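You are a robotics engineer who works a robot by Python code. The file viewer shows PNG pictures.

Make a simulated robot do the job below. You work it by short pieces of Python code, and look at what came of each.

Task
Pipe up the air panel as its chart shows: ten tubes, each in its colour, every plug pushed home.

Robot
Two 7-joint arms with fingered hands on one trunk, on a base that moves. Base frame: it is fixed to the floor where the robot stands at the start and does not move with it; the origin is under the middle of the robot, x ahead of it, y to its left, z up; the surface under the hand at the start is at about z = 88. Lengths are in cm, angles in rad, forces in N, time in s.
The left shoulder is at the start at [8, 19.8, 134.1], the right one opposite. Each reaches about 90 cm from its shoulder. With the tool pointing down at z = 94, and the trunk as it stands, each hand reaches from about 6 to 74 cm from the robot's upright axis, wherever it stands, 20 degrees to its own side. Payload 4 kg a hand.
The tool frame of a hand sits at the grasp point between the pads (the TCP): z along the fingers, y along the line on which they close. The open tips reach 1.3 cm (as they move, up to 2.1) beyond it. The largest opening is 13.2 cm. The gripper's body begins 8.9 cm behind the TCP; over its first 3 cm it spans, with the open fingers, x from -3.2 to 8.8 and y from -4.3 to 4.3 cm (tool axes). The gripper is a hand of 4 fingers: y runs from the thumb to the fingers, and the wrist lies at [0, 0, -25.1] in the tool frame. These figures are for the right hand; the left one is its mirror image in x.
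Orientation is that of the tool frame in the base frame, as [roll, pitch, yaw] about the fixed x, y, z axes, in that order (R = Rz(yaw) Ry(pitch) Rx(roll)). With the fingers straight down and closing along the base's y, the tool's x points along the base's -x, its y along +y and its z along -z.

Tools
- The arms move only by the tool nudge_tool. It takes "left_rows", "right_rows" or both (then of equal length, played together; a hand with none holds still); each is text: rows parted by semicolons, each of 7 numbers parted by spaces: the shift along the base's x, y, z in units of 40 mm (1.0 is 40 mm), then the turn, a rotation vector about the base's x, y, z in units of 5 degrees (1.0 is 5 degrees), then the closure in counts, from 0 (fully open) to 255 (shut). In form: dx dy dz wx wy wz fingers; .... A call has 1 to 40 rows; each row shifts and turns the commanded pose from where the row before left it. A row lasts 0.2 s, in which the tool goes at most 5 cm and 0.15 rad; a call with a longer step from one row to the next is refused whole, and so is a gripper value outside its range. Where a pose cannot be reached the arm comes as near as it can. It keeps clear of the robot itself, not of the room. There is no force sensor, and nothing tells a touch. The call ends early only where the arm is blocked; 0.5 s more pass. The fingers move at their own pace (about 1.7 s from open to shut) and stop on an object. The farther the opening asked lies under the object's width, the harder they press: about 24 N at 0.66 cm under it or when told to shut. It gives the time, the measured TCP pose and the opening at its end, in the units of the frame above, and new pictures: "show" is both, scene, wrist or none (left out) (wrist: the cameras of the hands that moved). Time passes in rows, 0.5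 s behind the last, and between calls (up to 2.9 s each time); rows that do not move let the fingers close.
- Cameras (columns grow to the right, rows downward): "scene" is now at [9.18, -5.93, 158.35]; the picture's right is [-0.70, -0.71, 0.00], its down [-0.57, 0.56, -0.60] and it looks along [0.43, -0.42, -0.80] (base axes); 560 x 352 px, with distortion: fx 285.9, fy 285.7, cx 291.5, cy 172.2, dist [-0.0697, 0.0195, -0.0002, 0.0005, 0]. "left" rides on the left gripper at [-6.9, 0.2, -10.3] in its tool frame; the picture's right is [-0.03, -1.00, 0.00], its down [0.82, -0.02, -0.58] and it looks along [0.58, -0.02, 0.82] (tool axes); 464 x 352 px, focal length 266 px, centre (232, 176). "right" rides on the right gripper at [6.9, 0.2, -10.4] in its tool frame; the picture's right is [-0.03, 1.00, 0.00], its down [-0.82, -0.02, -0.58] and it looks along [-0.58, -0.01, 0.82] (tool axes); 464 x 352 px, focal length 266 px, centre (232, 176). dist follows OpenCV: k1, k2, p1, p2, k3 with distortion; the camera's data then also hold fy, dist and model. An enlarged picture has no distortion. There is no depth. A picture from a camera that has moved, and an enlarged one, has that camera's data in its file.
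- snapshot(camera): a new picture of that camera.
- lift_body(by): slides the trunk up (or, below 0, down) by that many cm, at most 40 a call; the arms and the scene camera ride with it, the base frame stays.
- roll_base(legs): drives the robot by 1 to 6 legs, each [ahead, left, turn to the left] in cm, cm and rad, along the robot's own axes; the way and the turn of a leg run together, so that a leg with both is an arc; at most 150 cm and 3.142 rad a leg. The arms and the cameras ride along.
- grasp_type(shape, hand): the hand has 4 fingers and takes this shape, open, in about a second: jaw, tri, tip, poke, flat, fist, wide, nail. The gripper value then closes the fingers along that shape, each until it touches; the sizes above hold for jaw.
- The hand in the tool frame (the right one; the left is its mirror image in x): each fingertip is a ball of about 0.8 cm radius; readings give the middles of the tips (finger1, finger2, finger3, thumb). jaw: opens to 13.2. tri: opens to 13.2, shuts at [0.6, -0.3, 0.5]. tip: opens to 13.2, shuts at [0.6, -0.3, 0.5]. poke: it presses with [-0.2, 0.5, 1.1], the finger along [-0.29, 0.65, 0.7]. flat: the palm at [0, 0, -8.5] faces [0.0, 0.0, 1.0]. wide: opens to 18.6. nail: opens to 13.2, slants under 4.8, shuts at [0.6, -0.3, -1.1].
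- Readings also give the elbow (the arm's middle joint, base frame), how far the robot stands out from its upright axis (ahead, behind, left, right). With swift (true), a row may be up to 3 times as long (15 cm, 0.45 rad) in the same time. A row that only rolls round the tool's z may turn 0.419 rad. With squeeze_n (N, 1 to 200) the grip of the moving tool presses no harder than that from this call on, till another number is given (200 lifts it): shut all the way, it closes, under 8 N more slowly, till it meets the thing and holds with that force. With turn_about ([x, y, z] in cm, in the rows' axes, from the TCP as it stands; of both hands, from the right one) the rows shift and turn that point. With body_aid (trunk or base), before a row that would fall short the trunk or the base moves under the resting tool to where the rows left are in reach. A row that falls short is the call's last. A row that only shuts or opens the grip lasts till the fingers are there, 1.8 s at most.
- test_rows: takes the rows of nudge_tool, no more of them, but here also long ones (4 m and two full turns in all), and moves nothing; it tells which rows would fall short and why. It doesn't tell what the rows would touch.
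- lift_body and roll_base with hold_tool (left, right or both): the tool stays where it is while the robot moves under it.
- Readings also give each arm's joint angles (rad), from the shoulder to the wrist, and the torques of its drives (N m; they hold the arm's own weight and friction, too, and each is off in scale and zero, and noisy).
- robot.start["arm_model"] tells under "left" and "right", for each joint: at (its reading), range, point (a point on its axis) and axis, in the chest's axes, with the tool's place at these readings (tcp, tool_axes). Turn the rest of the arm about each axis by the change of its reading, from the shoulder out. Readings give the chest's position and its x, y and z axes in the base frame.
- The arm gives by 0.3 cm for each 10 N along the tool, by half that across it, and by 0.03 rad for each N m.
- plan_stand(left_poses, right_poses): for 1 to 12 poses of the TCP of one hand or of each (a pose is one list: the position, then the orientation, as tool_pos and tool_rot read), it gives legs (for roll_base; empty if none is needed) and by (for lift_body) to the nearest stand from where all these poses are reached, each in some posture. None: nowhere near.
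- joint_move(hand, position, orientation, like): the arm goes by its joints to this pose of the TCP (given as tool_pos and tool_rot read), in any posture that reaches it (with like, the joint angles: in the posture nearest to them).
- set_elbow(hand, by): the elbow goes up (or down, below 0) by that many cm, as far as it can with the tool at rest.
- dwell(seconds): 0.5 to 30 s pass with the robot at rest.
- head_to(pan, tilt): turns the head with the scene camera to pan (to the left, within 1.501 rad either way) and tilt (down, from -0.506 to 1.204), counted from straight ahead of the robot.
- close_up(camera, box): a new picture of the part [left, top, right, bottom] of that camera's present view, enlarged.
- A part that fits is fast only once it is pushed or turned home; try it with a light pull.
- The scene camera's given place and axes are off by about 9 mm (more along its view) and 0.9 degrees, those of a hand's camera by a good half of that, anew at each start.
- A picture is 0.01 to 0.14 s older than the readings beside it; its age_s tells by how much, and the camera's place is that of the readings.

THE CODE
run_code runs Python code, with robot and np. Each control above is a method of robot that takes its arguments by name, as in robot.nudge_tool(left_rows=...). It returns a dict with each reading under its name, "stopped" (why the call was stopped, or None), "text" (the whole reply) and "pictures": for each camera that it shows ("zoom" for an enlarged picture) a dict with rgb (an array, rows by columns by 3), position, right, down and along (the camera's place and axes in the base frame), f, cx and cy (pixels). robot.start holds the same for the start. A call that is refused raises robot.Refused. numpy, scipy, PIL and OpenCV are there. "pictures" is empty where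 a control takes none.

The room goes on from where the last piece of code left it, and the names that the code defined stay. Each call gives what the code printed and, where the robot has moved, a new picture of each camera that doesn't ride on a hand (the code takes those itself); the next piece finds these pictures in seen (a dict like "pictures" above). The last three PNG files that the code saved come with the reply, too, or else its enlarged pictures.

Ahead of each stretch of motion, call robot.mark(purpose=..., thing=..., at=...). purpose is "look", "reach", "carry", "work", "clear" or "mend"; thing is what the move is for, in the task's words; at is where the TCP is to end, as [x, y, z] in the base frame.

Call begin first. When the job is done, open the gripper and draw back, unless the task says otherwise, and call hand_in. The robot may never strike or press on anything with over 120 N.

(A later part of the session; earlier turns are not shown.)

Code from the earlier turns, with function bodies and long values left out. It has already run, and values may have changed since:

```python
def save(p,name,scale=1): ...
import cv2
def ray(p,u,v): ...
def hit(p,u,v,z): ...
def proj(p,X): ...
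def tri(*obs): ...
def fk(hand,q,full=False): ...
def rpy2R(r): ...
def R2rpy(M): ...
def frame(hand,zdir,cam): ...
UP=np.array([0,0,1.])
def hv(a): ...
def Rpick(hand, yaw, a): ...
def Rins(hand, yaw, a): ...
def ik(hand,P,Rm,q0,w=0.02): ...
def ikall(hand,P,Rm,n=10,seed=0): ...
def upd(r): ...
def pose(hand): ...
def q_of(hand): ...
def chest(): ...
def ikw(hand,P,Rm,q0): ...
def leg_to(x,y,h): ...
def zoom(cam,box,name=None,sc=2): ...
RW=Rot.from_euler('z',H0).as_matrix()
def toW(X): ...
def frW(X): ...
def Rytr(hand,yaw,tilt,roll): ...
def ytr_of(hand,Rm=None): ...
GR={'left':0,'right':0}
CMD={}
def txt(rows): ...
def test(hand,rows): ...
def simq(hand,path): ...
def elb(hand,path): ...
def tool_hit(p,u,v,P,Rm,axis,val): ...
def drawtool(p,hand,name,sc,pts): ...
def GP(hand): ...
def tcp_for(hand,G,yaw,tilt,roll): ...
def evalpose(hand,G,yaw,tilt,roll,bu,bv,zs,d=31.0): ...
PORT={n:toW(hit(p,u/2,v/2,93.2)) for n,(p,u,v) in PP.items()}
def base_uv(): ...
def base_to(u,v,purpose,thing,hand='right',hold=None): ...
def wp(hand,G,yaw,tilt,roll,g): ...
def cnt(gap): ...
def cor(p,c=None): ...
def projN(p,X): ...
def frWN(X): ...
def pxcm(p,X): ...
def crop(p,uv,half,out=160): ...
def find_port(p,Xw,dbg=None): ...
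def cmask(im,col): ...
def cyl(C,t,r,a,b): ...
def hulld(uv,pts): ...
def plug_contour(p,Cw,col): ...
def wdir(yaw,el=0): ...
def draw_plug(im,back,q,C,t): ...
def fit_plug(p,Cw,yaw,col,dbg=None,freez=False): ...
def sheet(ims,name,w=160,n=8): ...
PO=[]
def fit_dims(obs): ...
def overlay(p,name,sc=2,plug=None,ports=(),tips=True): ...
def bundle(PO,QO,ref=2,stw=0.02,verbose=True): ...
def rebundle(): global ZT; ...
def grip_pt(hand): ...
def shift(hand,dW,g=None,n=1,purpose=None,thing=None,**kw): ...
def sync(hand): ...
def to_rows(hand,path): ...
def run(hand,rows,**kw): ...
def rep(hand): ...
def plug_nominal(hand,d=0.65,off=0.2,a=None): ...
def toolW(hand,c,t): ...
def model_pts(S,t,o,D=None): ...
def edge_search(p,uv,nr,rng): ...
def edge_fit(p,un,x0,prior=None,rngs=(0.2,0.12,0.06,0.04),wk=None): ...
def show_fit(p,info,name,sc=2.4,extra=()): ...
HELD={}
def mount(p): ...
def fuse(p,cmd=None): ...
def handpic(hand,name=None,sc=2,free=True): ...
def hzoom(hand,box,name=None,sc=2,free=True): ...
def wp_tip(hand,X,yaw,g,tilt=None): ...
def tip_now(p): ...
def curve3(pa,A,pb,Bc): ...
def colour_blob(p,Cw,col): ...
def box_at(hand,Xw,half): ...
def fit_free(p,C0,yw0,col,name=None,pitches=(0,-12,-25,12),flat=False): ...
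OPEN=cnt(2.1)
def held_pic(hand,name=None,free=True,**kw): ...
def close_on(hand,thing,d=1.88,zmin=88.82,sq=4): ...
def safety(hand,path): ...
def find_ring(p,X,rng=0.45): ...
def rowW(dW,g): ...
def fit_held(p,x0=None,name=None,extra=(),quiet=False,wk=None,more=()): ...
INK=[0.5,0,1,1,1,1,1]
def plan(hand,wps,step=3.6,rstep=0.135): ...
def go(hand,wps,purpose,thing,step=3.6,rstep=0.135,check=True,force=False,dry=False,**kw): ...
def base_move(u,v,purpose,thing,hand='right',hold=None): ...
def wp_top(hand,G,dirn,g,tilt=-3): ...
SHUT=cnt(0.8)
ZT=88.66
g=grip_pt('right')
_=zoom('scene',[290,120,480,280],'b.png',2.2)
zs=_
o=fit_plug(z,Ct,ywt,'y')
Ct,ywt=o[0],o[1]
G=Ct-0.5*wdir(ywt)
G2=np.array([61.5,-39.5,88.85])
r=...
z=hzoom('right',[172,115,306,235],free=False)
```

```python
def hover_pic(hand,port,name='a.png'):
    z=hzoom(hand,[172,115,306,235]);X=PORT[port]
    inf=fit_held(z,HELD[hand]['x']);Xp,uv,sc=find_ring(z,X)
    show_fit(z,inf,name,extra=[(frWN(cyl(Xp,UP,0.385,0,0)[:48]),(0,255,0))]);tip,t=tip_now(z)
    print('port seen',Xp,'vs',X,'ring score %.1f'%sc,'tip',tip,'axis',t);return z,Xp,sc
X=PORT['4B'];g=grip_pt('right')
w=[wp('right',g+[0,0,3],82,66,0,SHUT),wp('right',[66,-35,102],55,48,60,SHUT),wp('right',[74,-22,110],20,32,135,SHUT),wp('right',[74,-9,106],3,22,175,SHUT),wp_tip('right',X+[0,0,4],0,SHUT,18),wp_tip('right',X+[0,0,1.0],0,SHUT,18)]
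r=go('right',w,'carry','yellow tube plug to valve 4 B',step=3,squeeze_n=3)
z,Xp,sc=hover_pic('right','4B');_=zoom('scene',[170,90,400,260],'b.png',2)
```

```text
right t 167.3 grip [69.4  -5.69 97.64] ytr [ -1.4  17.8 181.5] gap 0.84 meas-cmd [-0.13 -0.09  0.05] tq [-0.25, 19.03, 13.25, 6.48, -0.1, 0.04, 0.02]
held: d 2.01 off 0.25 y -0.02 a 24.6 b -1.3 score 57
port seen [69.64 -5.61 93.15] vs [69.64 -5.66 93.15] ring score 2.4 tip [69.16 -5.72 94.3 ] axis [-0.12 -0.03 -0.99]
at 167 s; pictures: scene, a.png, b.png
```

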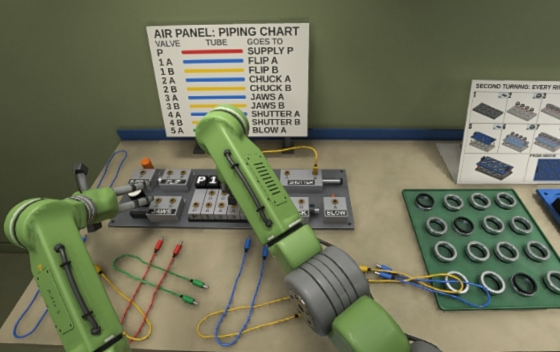

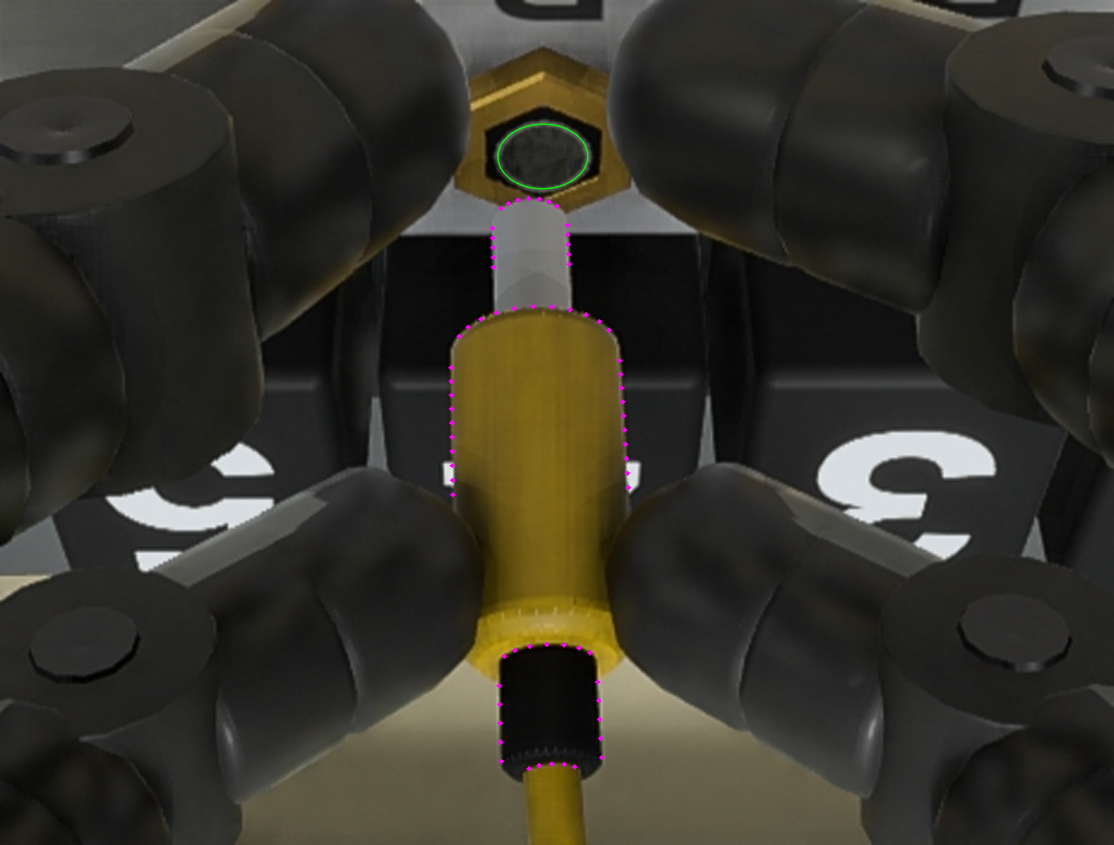

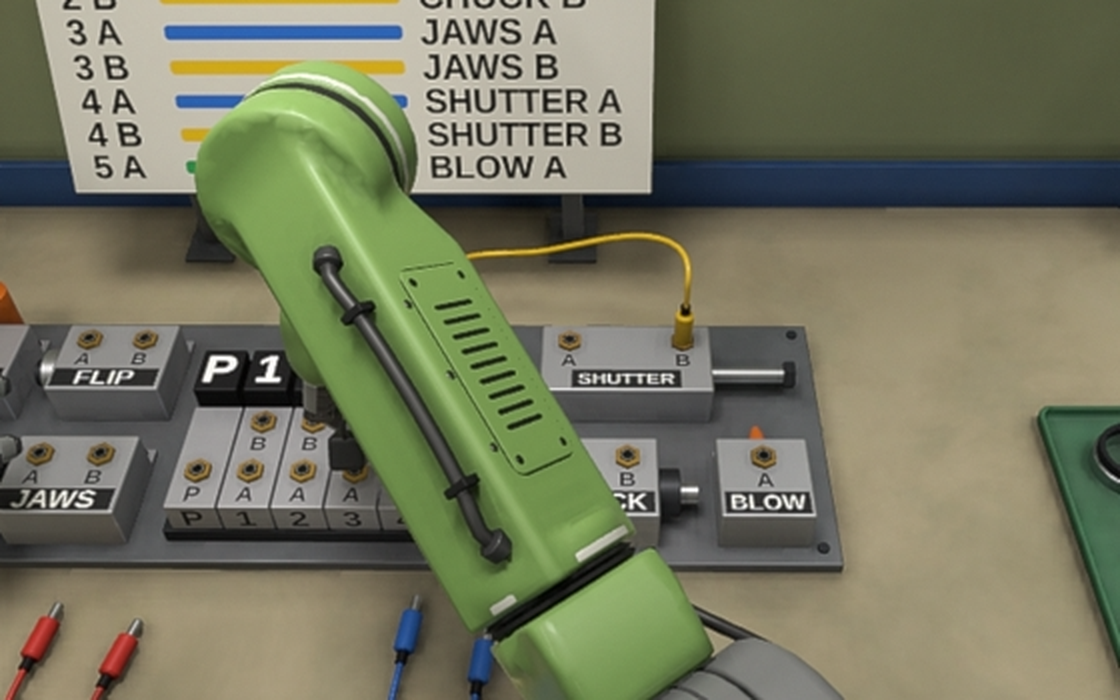

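```python
def enter(hand,z,Xp,thing,depth=0.55,name='a.png'):
    tip,t=tip_now(z);d=Xp-tip;L=HELD[hand]['x'][0]+1.28;lean=np.array([t[0],t[1],0])*L*0.85;dz=L*(1+t[2])
    rows=[rowW([d[0],d[1],min(0,d[2]+0.4)],GR[hand]),rowW([0,0,max(d[2],-0.4)-0.1],GR[hand]),rowW(lean*0.35+[0,0,-0.2],GR[hand]),rowW(lean*0.65+[0,0,0.3-depth+dz],GR[hand])]
    robot.mark(purpose='work',thing=thing,at=list((CMD[hand][0]+4*np.sum(rows,0)[:3]).round(1)))
    r=run(hand,rows);rep(hand)
    z=hzoom(hand,[172,115,306,235]);inf=fit_held(z,HELD[hand]['x'],wk=INK);Xq,uv,sc=find_ring(z,Xp,0.25)
    show_fit(z,inf,name,extra=[(frWN(cyl(Xq,UP,0.385,0,0)[:48]),(0,255,0))]);tip,t=tip_now(z);print('tip-port',tip-Xp,'ring',Xq-Xp,round(sc,1),'axis',t)
    return z,tip-Xp,t
z,e,t=enter('right',z,Xp,'yellow plug into valve 4 B')
```

```text
right t 168.5 grip [69.46 -5.64 96.15] ytr [ -1.   18.  181.2] gap 0.93 meas-cmd [-0.22 -0.06  0.22] tq [0.03, 17.72, 11.31, 4.63, -0.16, -0.02, -0.02]
held: d 1.82 off 0.17 y 0.01 a 19.8 b 0.9 score 46
tip-port [-0.11  0.08 -0.17] ring [-0.    0.09  0.  ] 1.3 axis [-0.03  0.01 -1.  ]
at 169 s; pictures: scene, a.png
```

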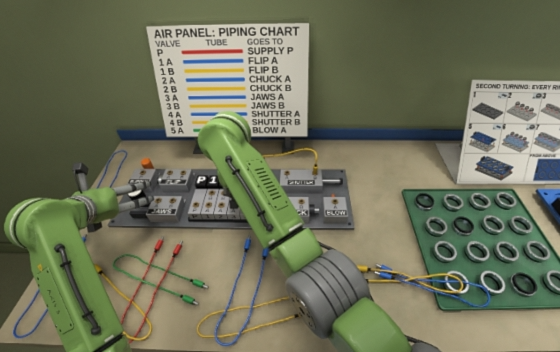

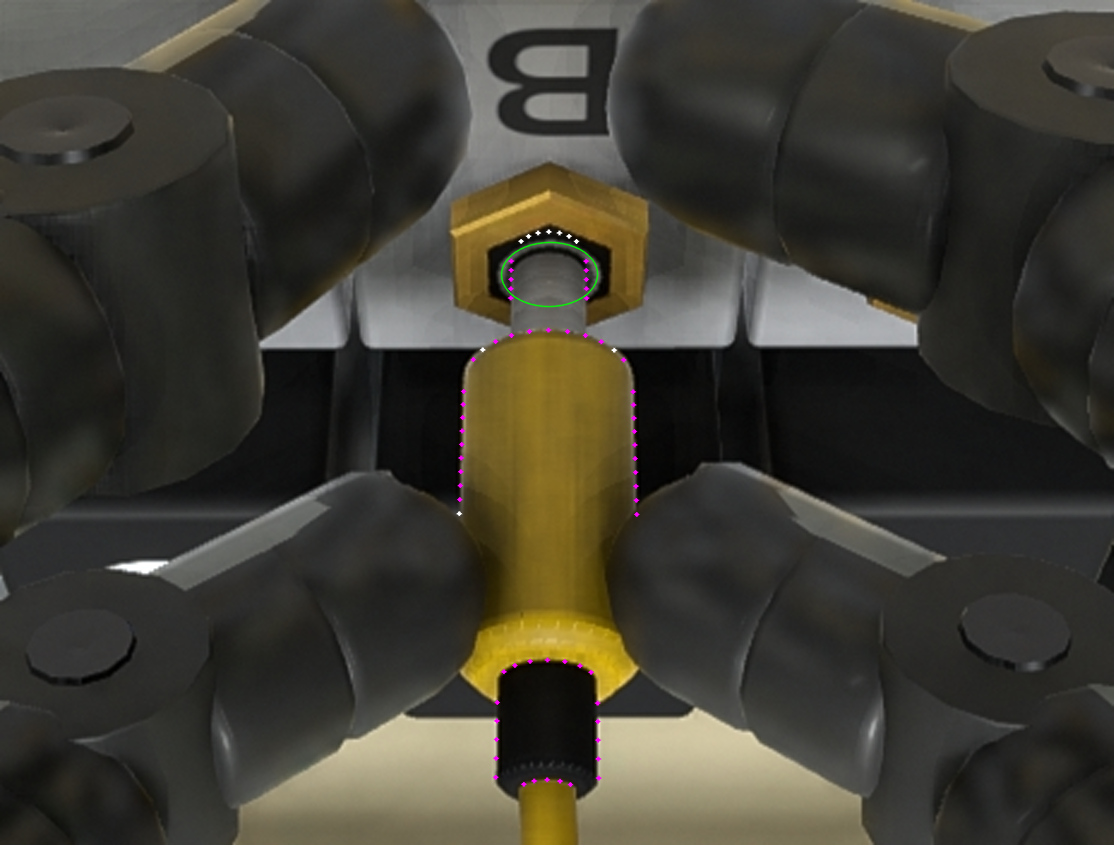

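```python
SEAT=[0,0,1,0,1,1,1]
def seat_check(hand,Xp,name='a.png',free=False):
    z=hzoom(hand,[172,125,306,245],free=free);x=HELD[hand]['x'].copy();x[3]=ytr_of(hand)[1]/30
    inf=fit_held(z,x,wk=SEAT,more=[np.r_[x[0]-dd,x[1:]] for dd in (0.2,0.4,0.6)]);save(z,name,1.8)
    h=HELD[hand];rear=toW(z['P']+z['R']@(h['S']-2.6*h['t']));print('depth %.2f'%(Xp[2]+2.6+1.28-rear[2]),'xy',rear[:2]-Xp[:2]);return Xp[2]+3.88-rear[2]
def press(hand,Xp,thing,travel=2.1,first=True):
    robot.mark(purpose='work',thing=thing,at=list((CMD[hand][0]-[0,0,travel]).round(1)))
    n=int(np.ceil(travel/0.45));rows=([rowW([0,0,0],255)] if first else [])+[rowW([0,0,-travel/n],255)]*n
    r=run(hand,rows,squeeze_n=24);rep(hand);return seat_check(hand,Xp)
dep=press('right',Xp,'yellow plug into valve 4 B')
```

```text
right t 170.6 grip [69.57 -5.67 94.98] ytr [ -0.8  17.9 180.8] gap 0.21 meas-cmd [-0.11 -0.08  1.15] tq [-0.64, 8.22, 4.28, 0.14, 0.83, 0.28, 0.05]
held: d 1.94 off -0.83 y -0.04 a 63.7 b 3.8 score 18
depth 1.07 xy [-0.26 -0.16]
at 171 s; pictures: scene, a.png
```

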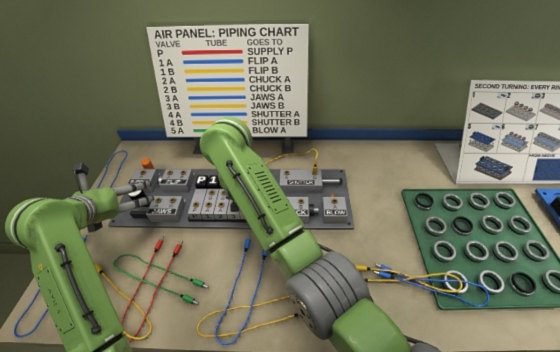

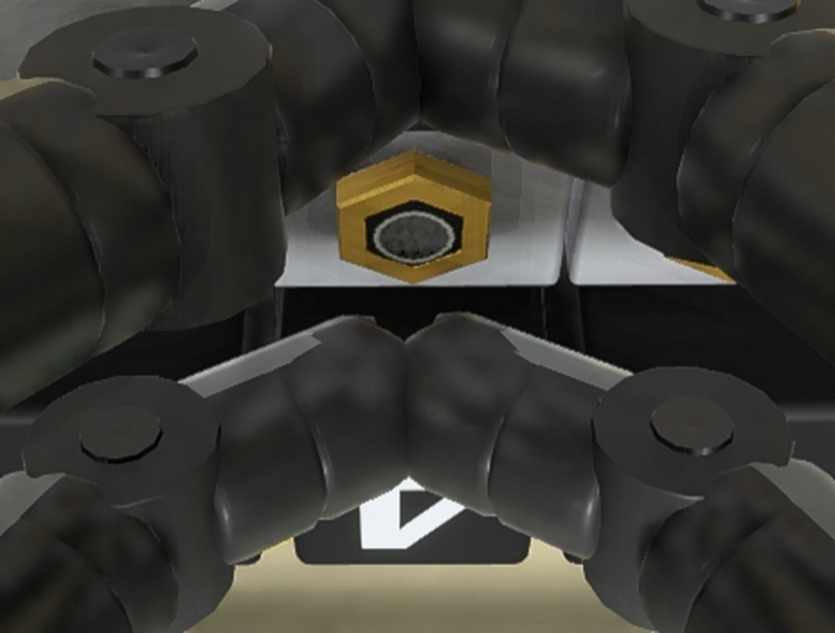

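```python
g=grip_pt('right')
r=go('right',[wp('right',g+[-0.5,0,2],0,18,180,OPEN),wp('right',[63,-10,104],0,28,150,OPEN),wp('right',[60,-24,108],10,42,80,OPEN)],'mend','yellow plug that slipped out at 4 B',squeeze_n=4)
handpic('right','r.png');_=zoom('scene',[150,120,370,250],'b.png',2.4)
```

```text
right t 174.2 grip [ 59.92 -24.21 108.09] ytr [10.4 42.1 79.5] gap 2.18 meas-cmd [-0.08 -0.22  0.1 ] tq [-0.56, 8.2, 11.54, 5.07, -0.09, 0.46, 0.04]
at 174 s; pictures: scene, r.png, b.png
```

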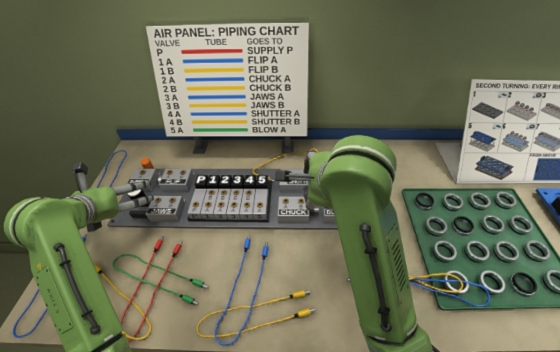

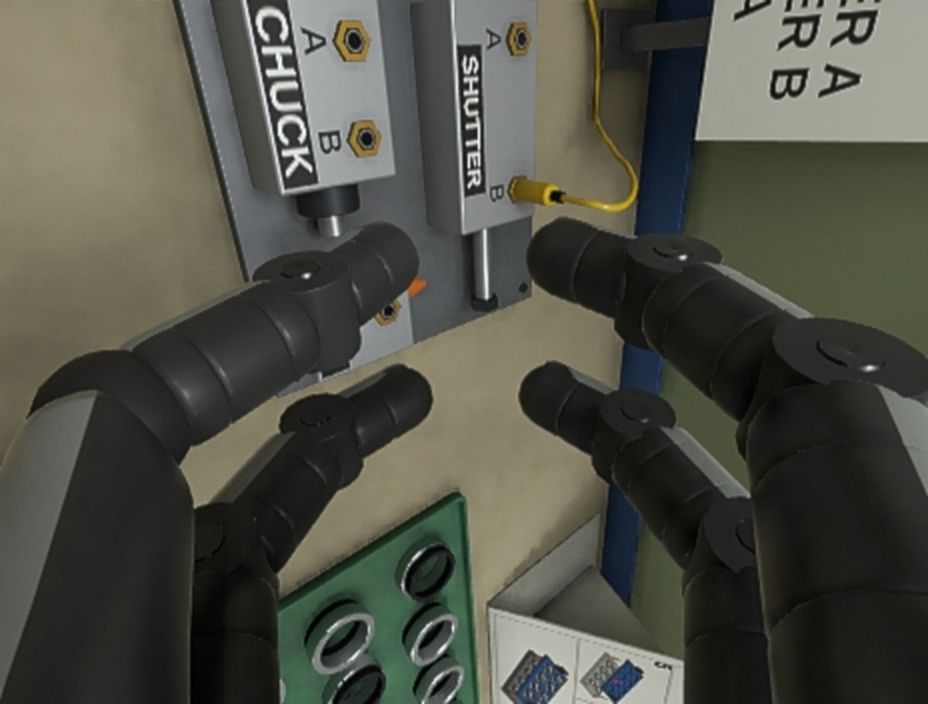

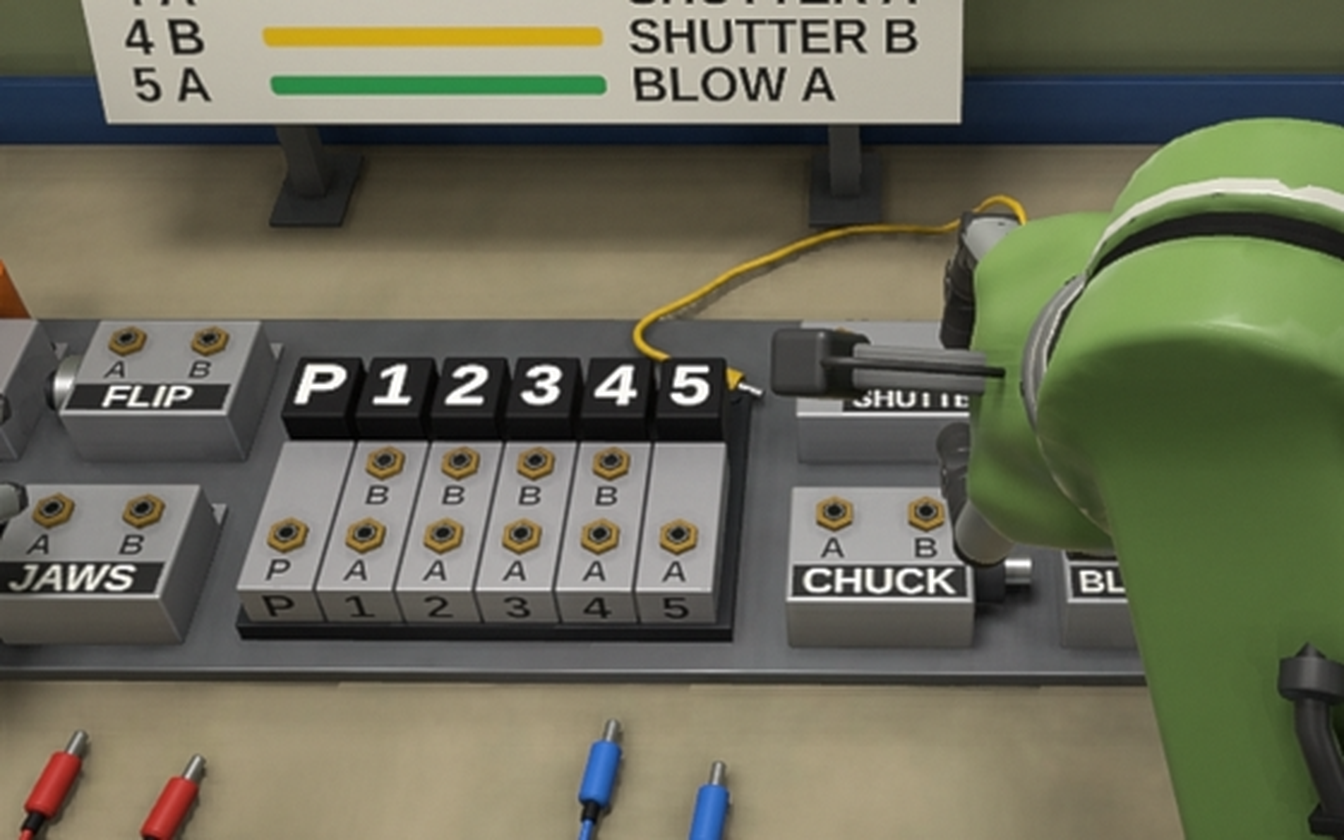

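```python
zs=_;print([toW(hit(cor(zs),u/2.4,v/2.4,zz)).round(1) for u,v,zz in [(757,392,89.7),(735,380,90),(665,357,91),(640,335,91),(690,300,89.5),(850,230,88.3)]])
r=base_move(13,-2,'mend','stand for the fallen yellow plug',hold='right')
r=go('right',[wp('right',[70,-14,106],120,20,60,OPEN),wp('right',[76.8,-9.3,99.5],235,3,0,OPEN)],'mend','fallen yellow plug')
if r: handpic('right','r.png');z=hzoom('right',box_at('right',[76.5,-10,90],5),'a.png',2.2)
```

```text
[array([ 76.8, -11.8,  89.7]), array([ 77.4, -10.7,  90. ]), array([78. , -7.3, 91. ]), array([79.5, -5.9, 91. ]), array([83.5, -8. , 89.5]), array([ 90.1, -16.2,  88.3])]
base [ 12.31  -4.76 125.24] [13.19, -32.64, -0.422]
rows 23 D,out,ex,ey,ez,bend
 [[ 24.  13.  21.  20.  99. 119.]
 [ 28.  16.  23.  21. 100. 122.]
 [ 33.  18.  26.  22. 102. 124.]
 [ 38.  21.  28.  22. 104. 127.]
 [ 43.  23.  30.  21. 106. 129.]
 [ 47.  25.  32.  20. 109. 131.]
 [ 51.  26.  34.  19. 112. 131.]
 [ 55.  28.  35.  17. 115. 129.]
 [ 57.  29.  36.  15. 118. 124.]
 [ 59.  29.  36.  13. 120. 117.]
 [ 59.  29.  36.  12. 119. 110.]
 [ 58.  29.  35.  12. 118. 106.]
 [ 58.  29.  35.  12. 118. 106.]]
at 178 s; pictures: scene
```

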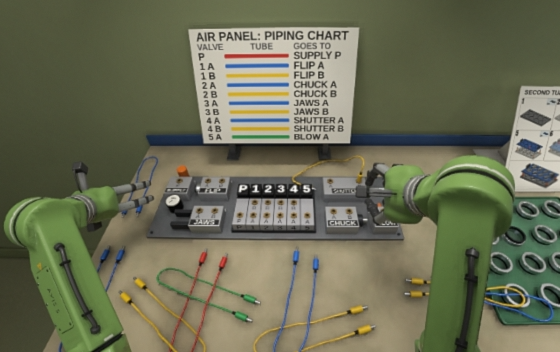

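```python
w=[wp('right',[70,-19,104],15,32,110,OPEN),wp('right',[76.8,-9.3,99.5],55,-3,180,OPEN)]
go('right',w,'mend','x',dry=True)
r=go('right',w,'mend','fallen yellow plug',force=True)
if r: handpic('right','r.png');z=hzoom('right',box_at('right',[76.8,-10,90],5),'a.png',2.2)
```

```text
rows 22 D,out,ex,ey,ez,bend
 [[ 24.  13.  20.  20.  99. 117.]
 [ 30.  15.  22.  19. 100. 113.]
 [ 35.  17.  24.  18. 101. 110.]
 [ 39.  19.  26.  18. 102. 111.]
 [ 42.  20.  28.  17. 104. 111.]
 [ 46.  22.  30.  16. 106. 111.]
 [ 49.  24.  31.  16. 108. 111.]
 [ 52.  25.  32.  15. 110. 110.]
 [ 54.  26.  34.  14. 112. 109.]
 [ 56.  28.  35.  13. 115. 108.]
 [ 58.  28.  35.  13. 117. 106.]
 [ 58.  29.  35.  12. 118. 106.]]
right t 183.4 grip [76.88 -9.26 99.48] ytr [-125.7    2.9    0.7] gap 2.18 meas-cmd [ 0.08  0.04 -0.02] tq [-0.19, 20.81, 12.89, 5.97, 0.02, -0.15, 0.03]
at 183 s; pictures: scene, r.png, a.png
```

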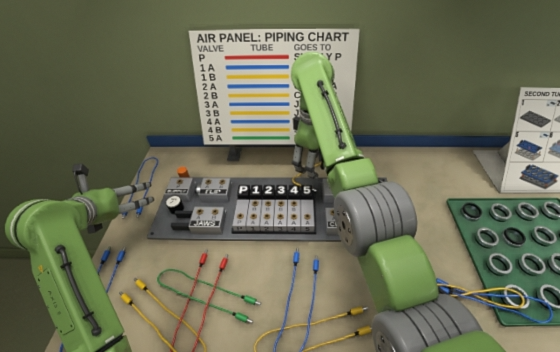

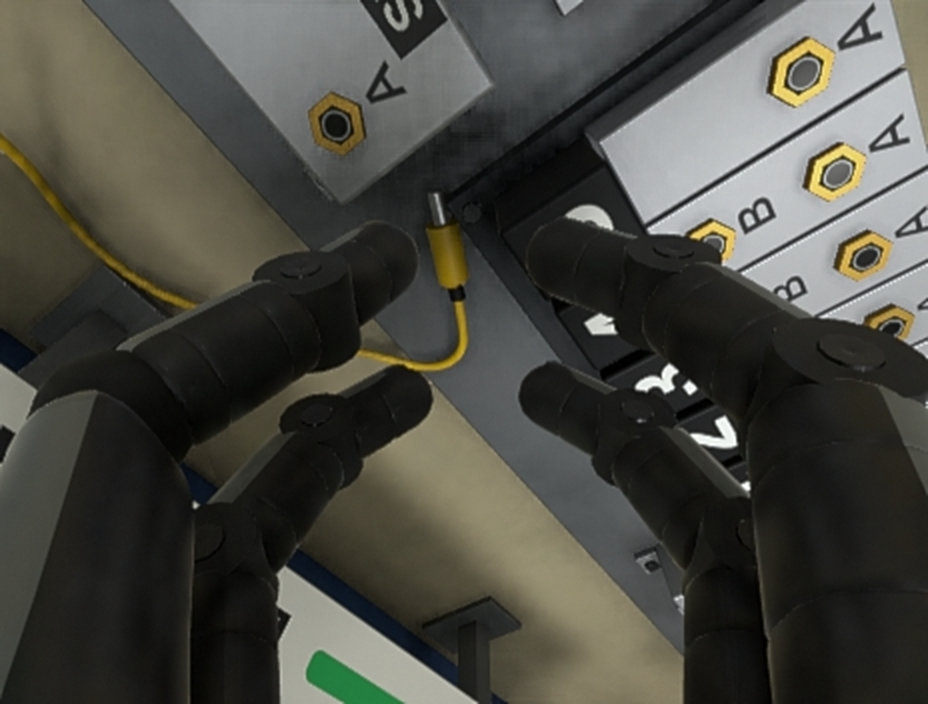

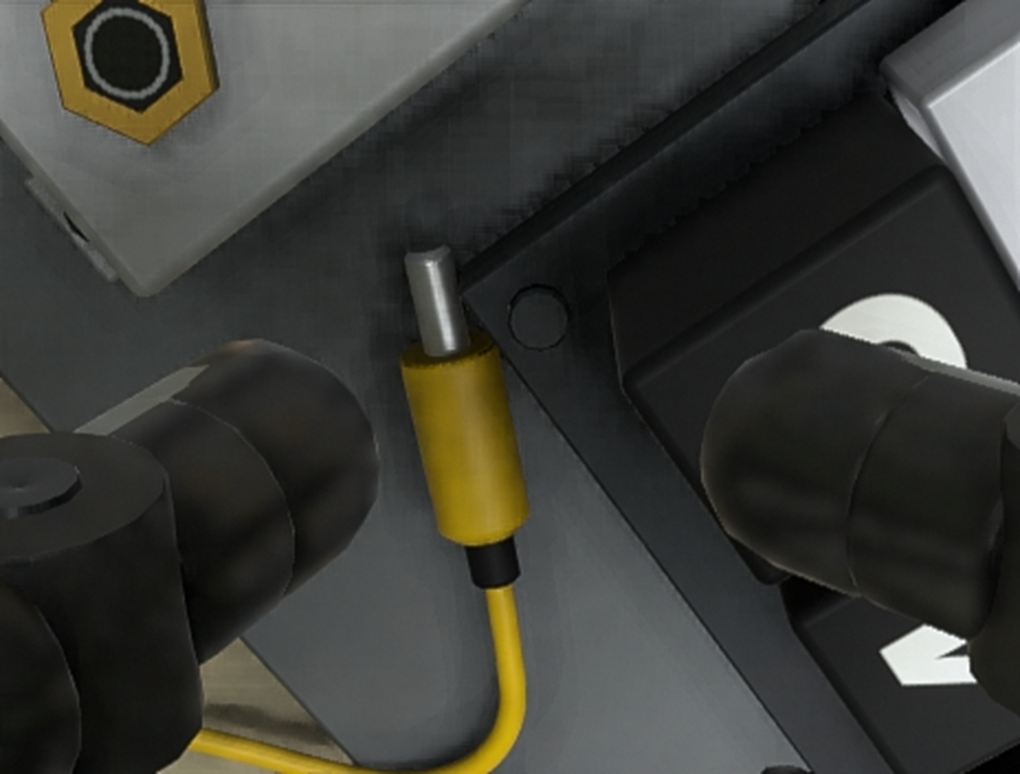

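```python
for n in ('SA','5A','4A','3A'):
    zz=hzoom('right',box_at('right',PORT[n],2.0));uv=find_port(zz,PORT[n])
    if uv is not None: PO.append((zz,n,uv));print(n,toW(hit(cor(zz),*uv,93.15))-PORT[n])
zs=zoom('scene',[335,135,385,180],'b.png',1.6)
w=[wp('right',[74,-14,105],35,15,130,cnt(3)),wp('right',[73,-24,104],0,42,20,cnt(3)),wp('right',[74,-24,102],0,48,0,cnt(3))]
r=go('right',w,'mend','yellow tube (fetch its fallen plug)')
if r: z=handpic('right','r.png');zs=zoom('scene',[300,125,400,195],'a.png',2)
```

```text
SA [0.   0.02 0.  ]
5A [0.03 0.   0.  ]
4A [ 0.03 -0.01  0.  ]
3A [ 0.04 -0.02  0.  ]
rows 33 D,out,ex,ey,ez,bend
 [[ 58.  28.  35.  13. 117. 107.]
 [ 53.  26.  34.  14. 113. 116.]
 [ 49.  25.  32.  16. 110. 118.]
 [ 45.  23.  31.  17. 108. 116.]
 [ 43.  22.  30.  18. 106. 113.]
 [ 41.  20.  28.  18. 104. 110.]
 [ 39.  19.  27.  19. 103. 105.]
 [ 37.  17.  25.  19. 101.  97.]
 [ 36.  14.  21.  20. 100.  85.]
 [ 36.  14.  21.  20. 100.  85.]]
at 183 s; pictures: b.png
```

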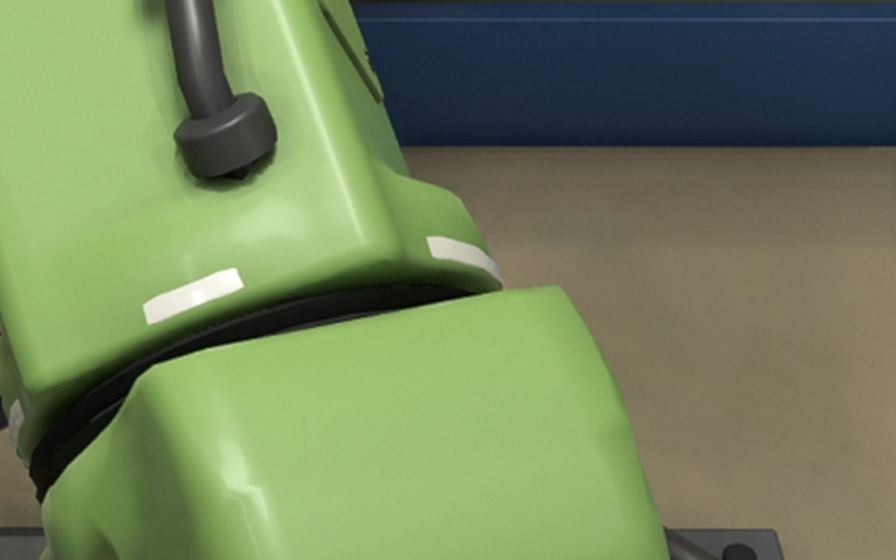

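```python
w=[wp('right',[76,-13,103],15,22,150,cnt(3)),wp('right',[74,-23,104],0,44,30,cnt(3)),wp('right',[74,-24,102],0,48,0,cnt(3))]
r=go('right',w,'mend','yellow tube (fetch its fallen plug)')
if r: z=handpic('right','r.png');zs=zoom('scene',[300,125,400,195],'a.png',2)
```

```text
right t 190.5 grip [ 73.95 -24.14 102.01] ytr [-0.2 48.   0.2] gap 3.02 meas-cmd [-0.05 -0.14  0.01] tq [-0.23, 9.29, 13.09, 7.02, -0.13, 0.69, -0.04]
at 190 s; pictures: scene, r.png, a.png
```

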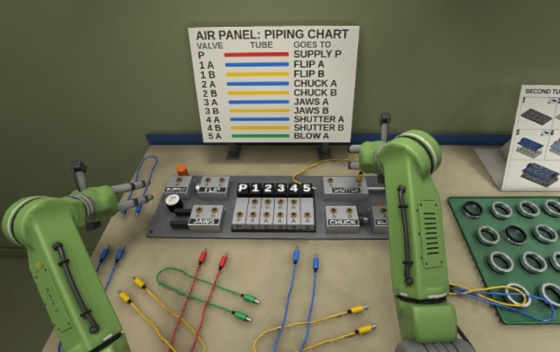

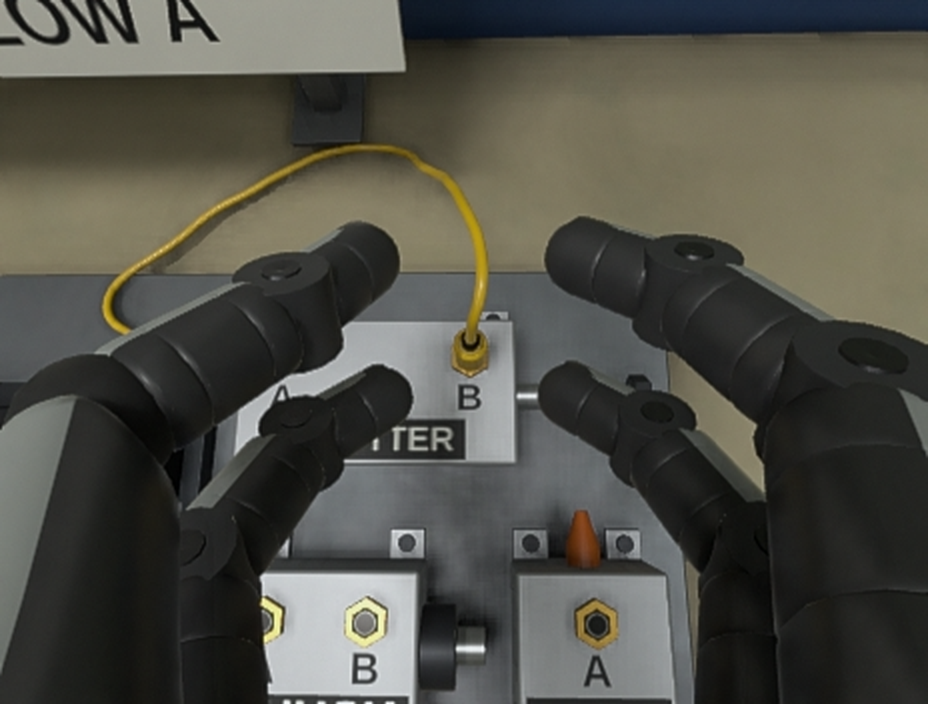

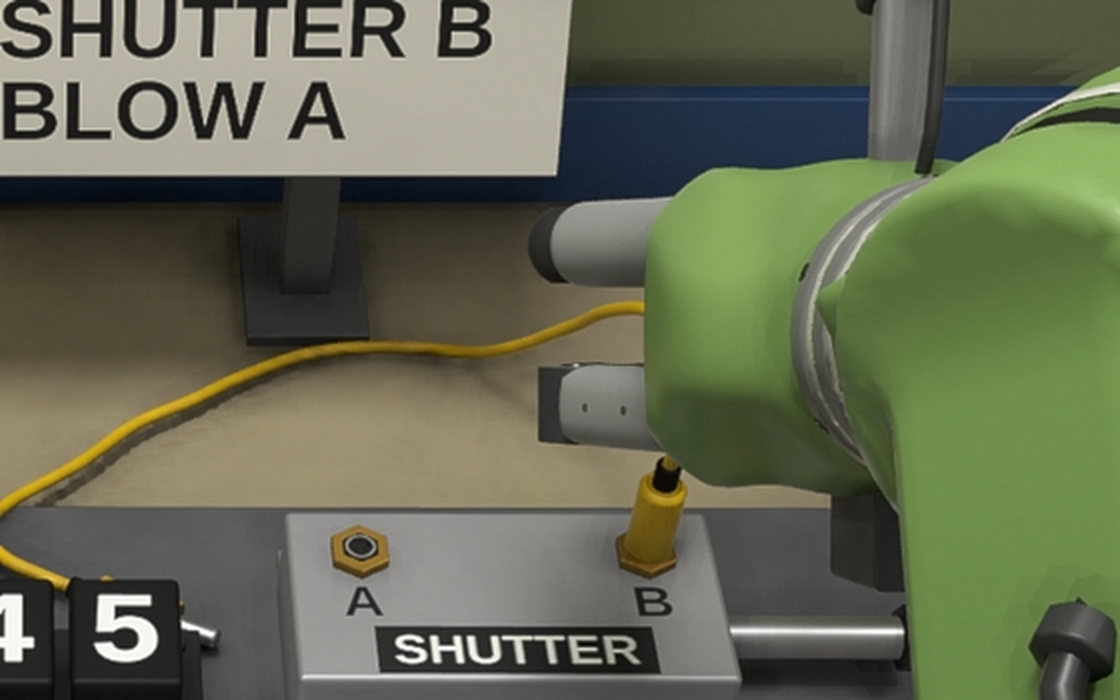

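```python
def tube_depth(p,col,rows_):
    m=cmask(np.asarray(p['rgb']).astype(np.uint8),col);q=cor(p);dt=cv2.distanceTransform(cv2.resize(m,None,fx=4,fy=4,interpolation=cv2.INTER_NEAREST),cv2.DIST_L2,5)/4
    for v in rows_:
        row=dt[v*4];u=row.argmax();w=2*row[u]
        if w<3: continue
        o,d=ray(q,u/4,v);D=q['f']*0.4/w/(d@q['along']);print(v,round(w,1),toW(o+d*D).round(1))
zt_=hzoom('right',[185,78,305,172],'a.png',1.6);tube_depth(zt_,'y',range(20,320,25))
```

```text
20 13.2 [ 89.1 -21.4  88. ]
45 15.8 [ 85.7 -22.9  92.2]
70 18.4 [ 83.2 -23.5  95.3]
95 19.9 [ 81.9 -23.8  96.7]
120 20.7 [ 81.  -24.   97.3]
145 21.5 [ 80.2 -24.2  97.9]
170 21.7 [ 79.7 -24.3  97.9]
195 22.3 [ 79.1 -24.4  98.3]
220 22.0 [ 78.7 -24.4  98. ]
245 10.0 [ 85.7 -24.9  77.2]
270 21.5 [ 78.  -24.3  97.3]
295 20.6 [ 77.7 -24.1  96.5]
at 190 s; pictures: a.png
```

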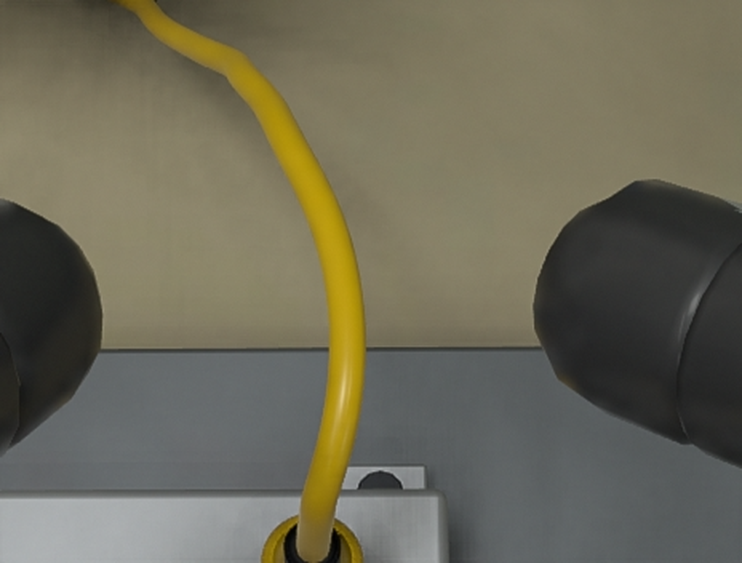

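```python
r=go('right',[wp('right',[78,-24.2,99.5],0,40,0,cnt(3)),wp('right',[80.1,-24.2,96.4],0,35,0,cnt(3))],'mend','yellow tube (fetch its fallen plug)',step=2)
r=run('right',[rowW([0,0,0],255)],squeeze_n=3);rep('right')
handpic('right','r.png',1.5)
r=go('right',[wp('right',[80,-23,102],0,40,0,255),wp('right',[76,-19,110],0,52,0,255),wp('right',[68,-16,117],0,62,0,255)],'mend','yellow tube (fetch its fallen plug)',step=2.0)
handpic('right','a.png',1.5);zs=zoom('scene',[220,60,440,240],'b.png',2.2)
```

```text
right t 192.4 grip [ 80.12 -24.19  96.44] ytr [-0.3 35.   0.4] gap 3.02 meas-cmd [0.02 0.01 0.04] tq [0.28, 16.04, 13.08, 6.29, 0.11, 0.41, -0.05]
right t 194.5 grip [ 80.09 -24.17  96.42] ytr [-0.3 35.1  0.3] gap 0.0 meas-cmd [-0.01  0.03  0.02] tq [-0.63, 15.61, 13.67, 6.19, -0.08, 0.39, 0.02]
right t 198.1 grip [ 67.99 -15.84 117.04] ytr [ 0.1 61.7 -0.1] gap 0.0 meas-cmd [0.   0.16 0.04] tq [-0.19, 8.74, 11.38, 4.99, -0.11, 0.65, 0.05]
at 200 s; pictures: scene, r.png, a.png, b.png
```

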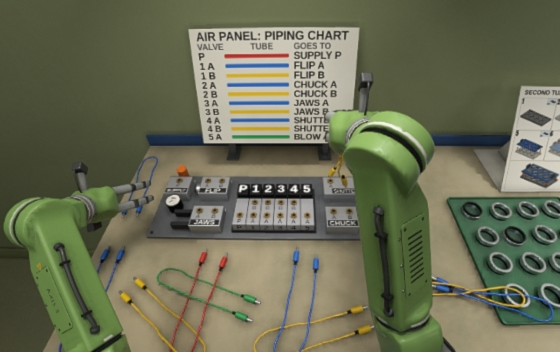

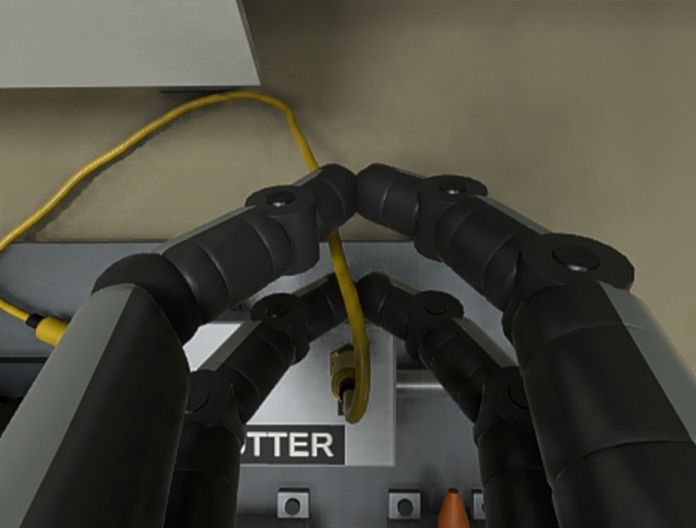

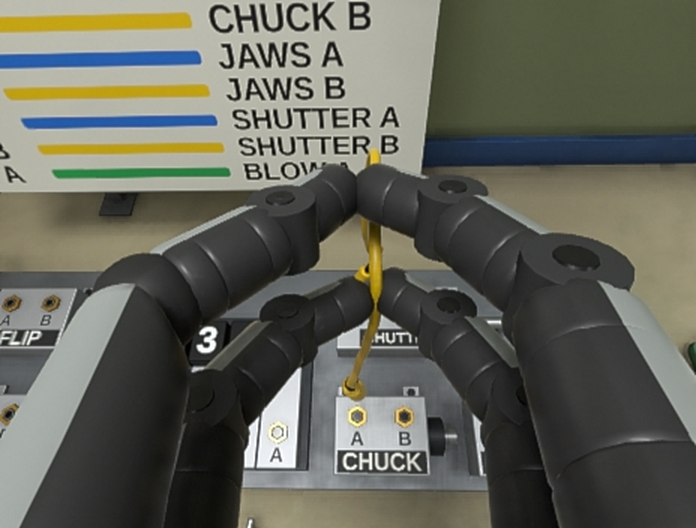

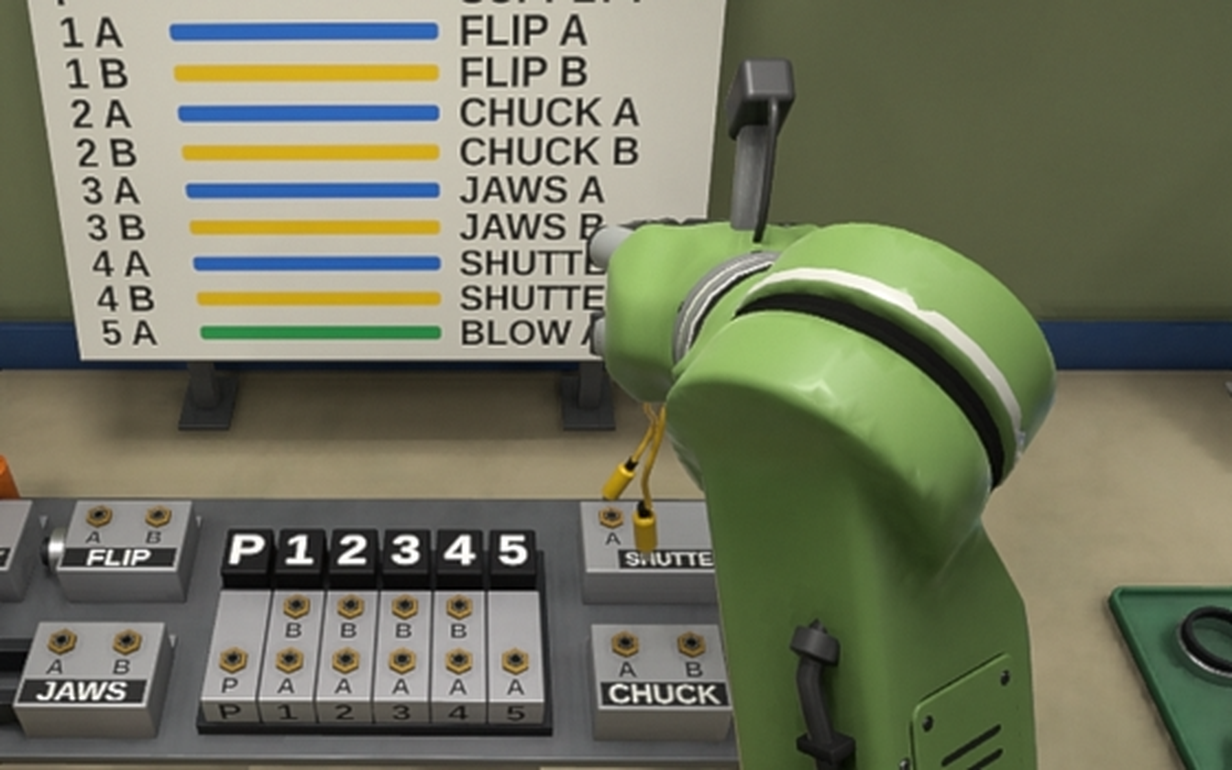

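```python
DONE={}
zl1=[hzoom('left',b) for b in ([330,0,464,100],)];Lw=handpic('left','a.png',1.5)
robot.mark(purpose='mend',thing='trunk height for two-handed work',at=list((CMD['right'][0]+[0,0,11]).round(1)))
r=upd(robot.lift_body(by=11));sync('left');sync('right')
r=base_move(4,-14,'mend','stand between valve 4 B and SHUTTER B')
w=[wp('right',[58,-20,127],35,66,0,255),wp('right',[57,-15,124],70,70,0,255)]
r=go('right',w,'carry','yellow tube',step=2,rstep=0.08)
Lw2=handpic('left','c.png',1.5);zs=zoom('scene',[200,100,400,300],'b.png',2.2)
```

```text
base [  3.86 -14.28 136.11] [2.12, -38.27, -0.422]
right t 213.5 grip [ 57.07 -14.82 123.99] ytr [70.1 69.9  0.1] gap 0.0 meas-cmd [ 0.07  0.18 -0.01] tq [0.23, 11.56, 12.62, 5.28, 0.88, 0.94, 0.05]
at 215 s; pictures: scene, a.png, c.png, b.png
```

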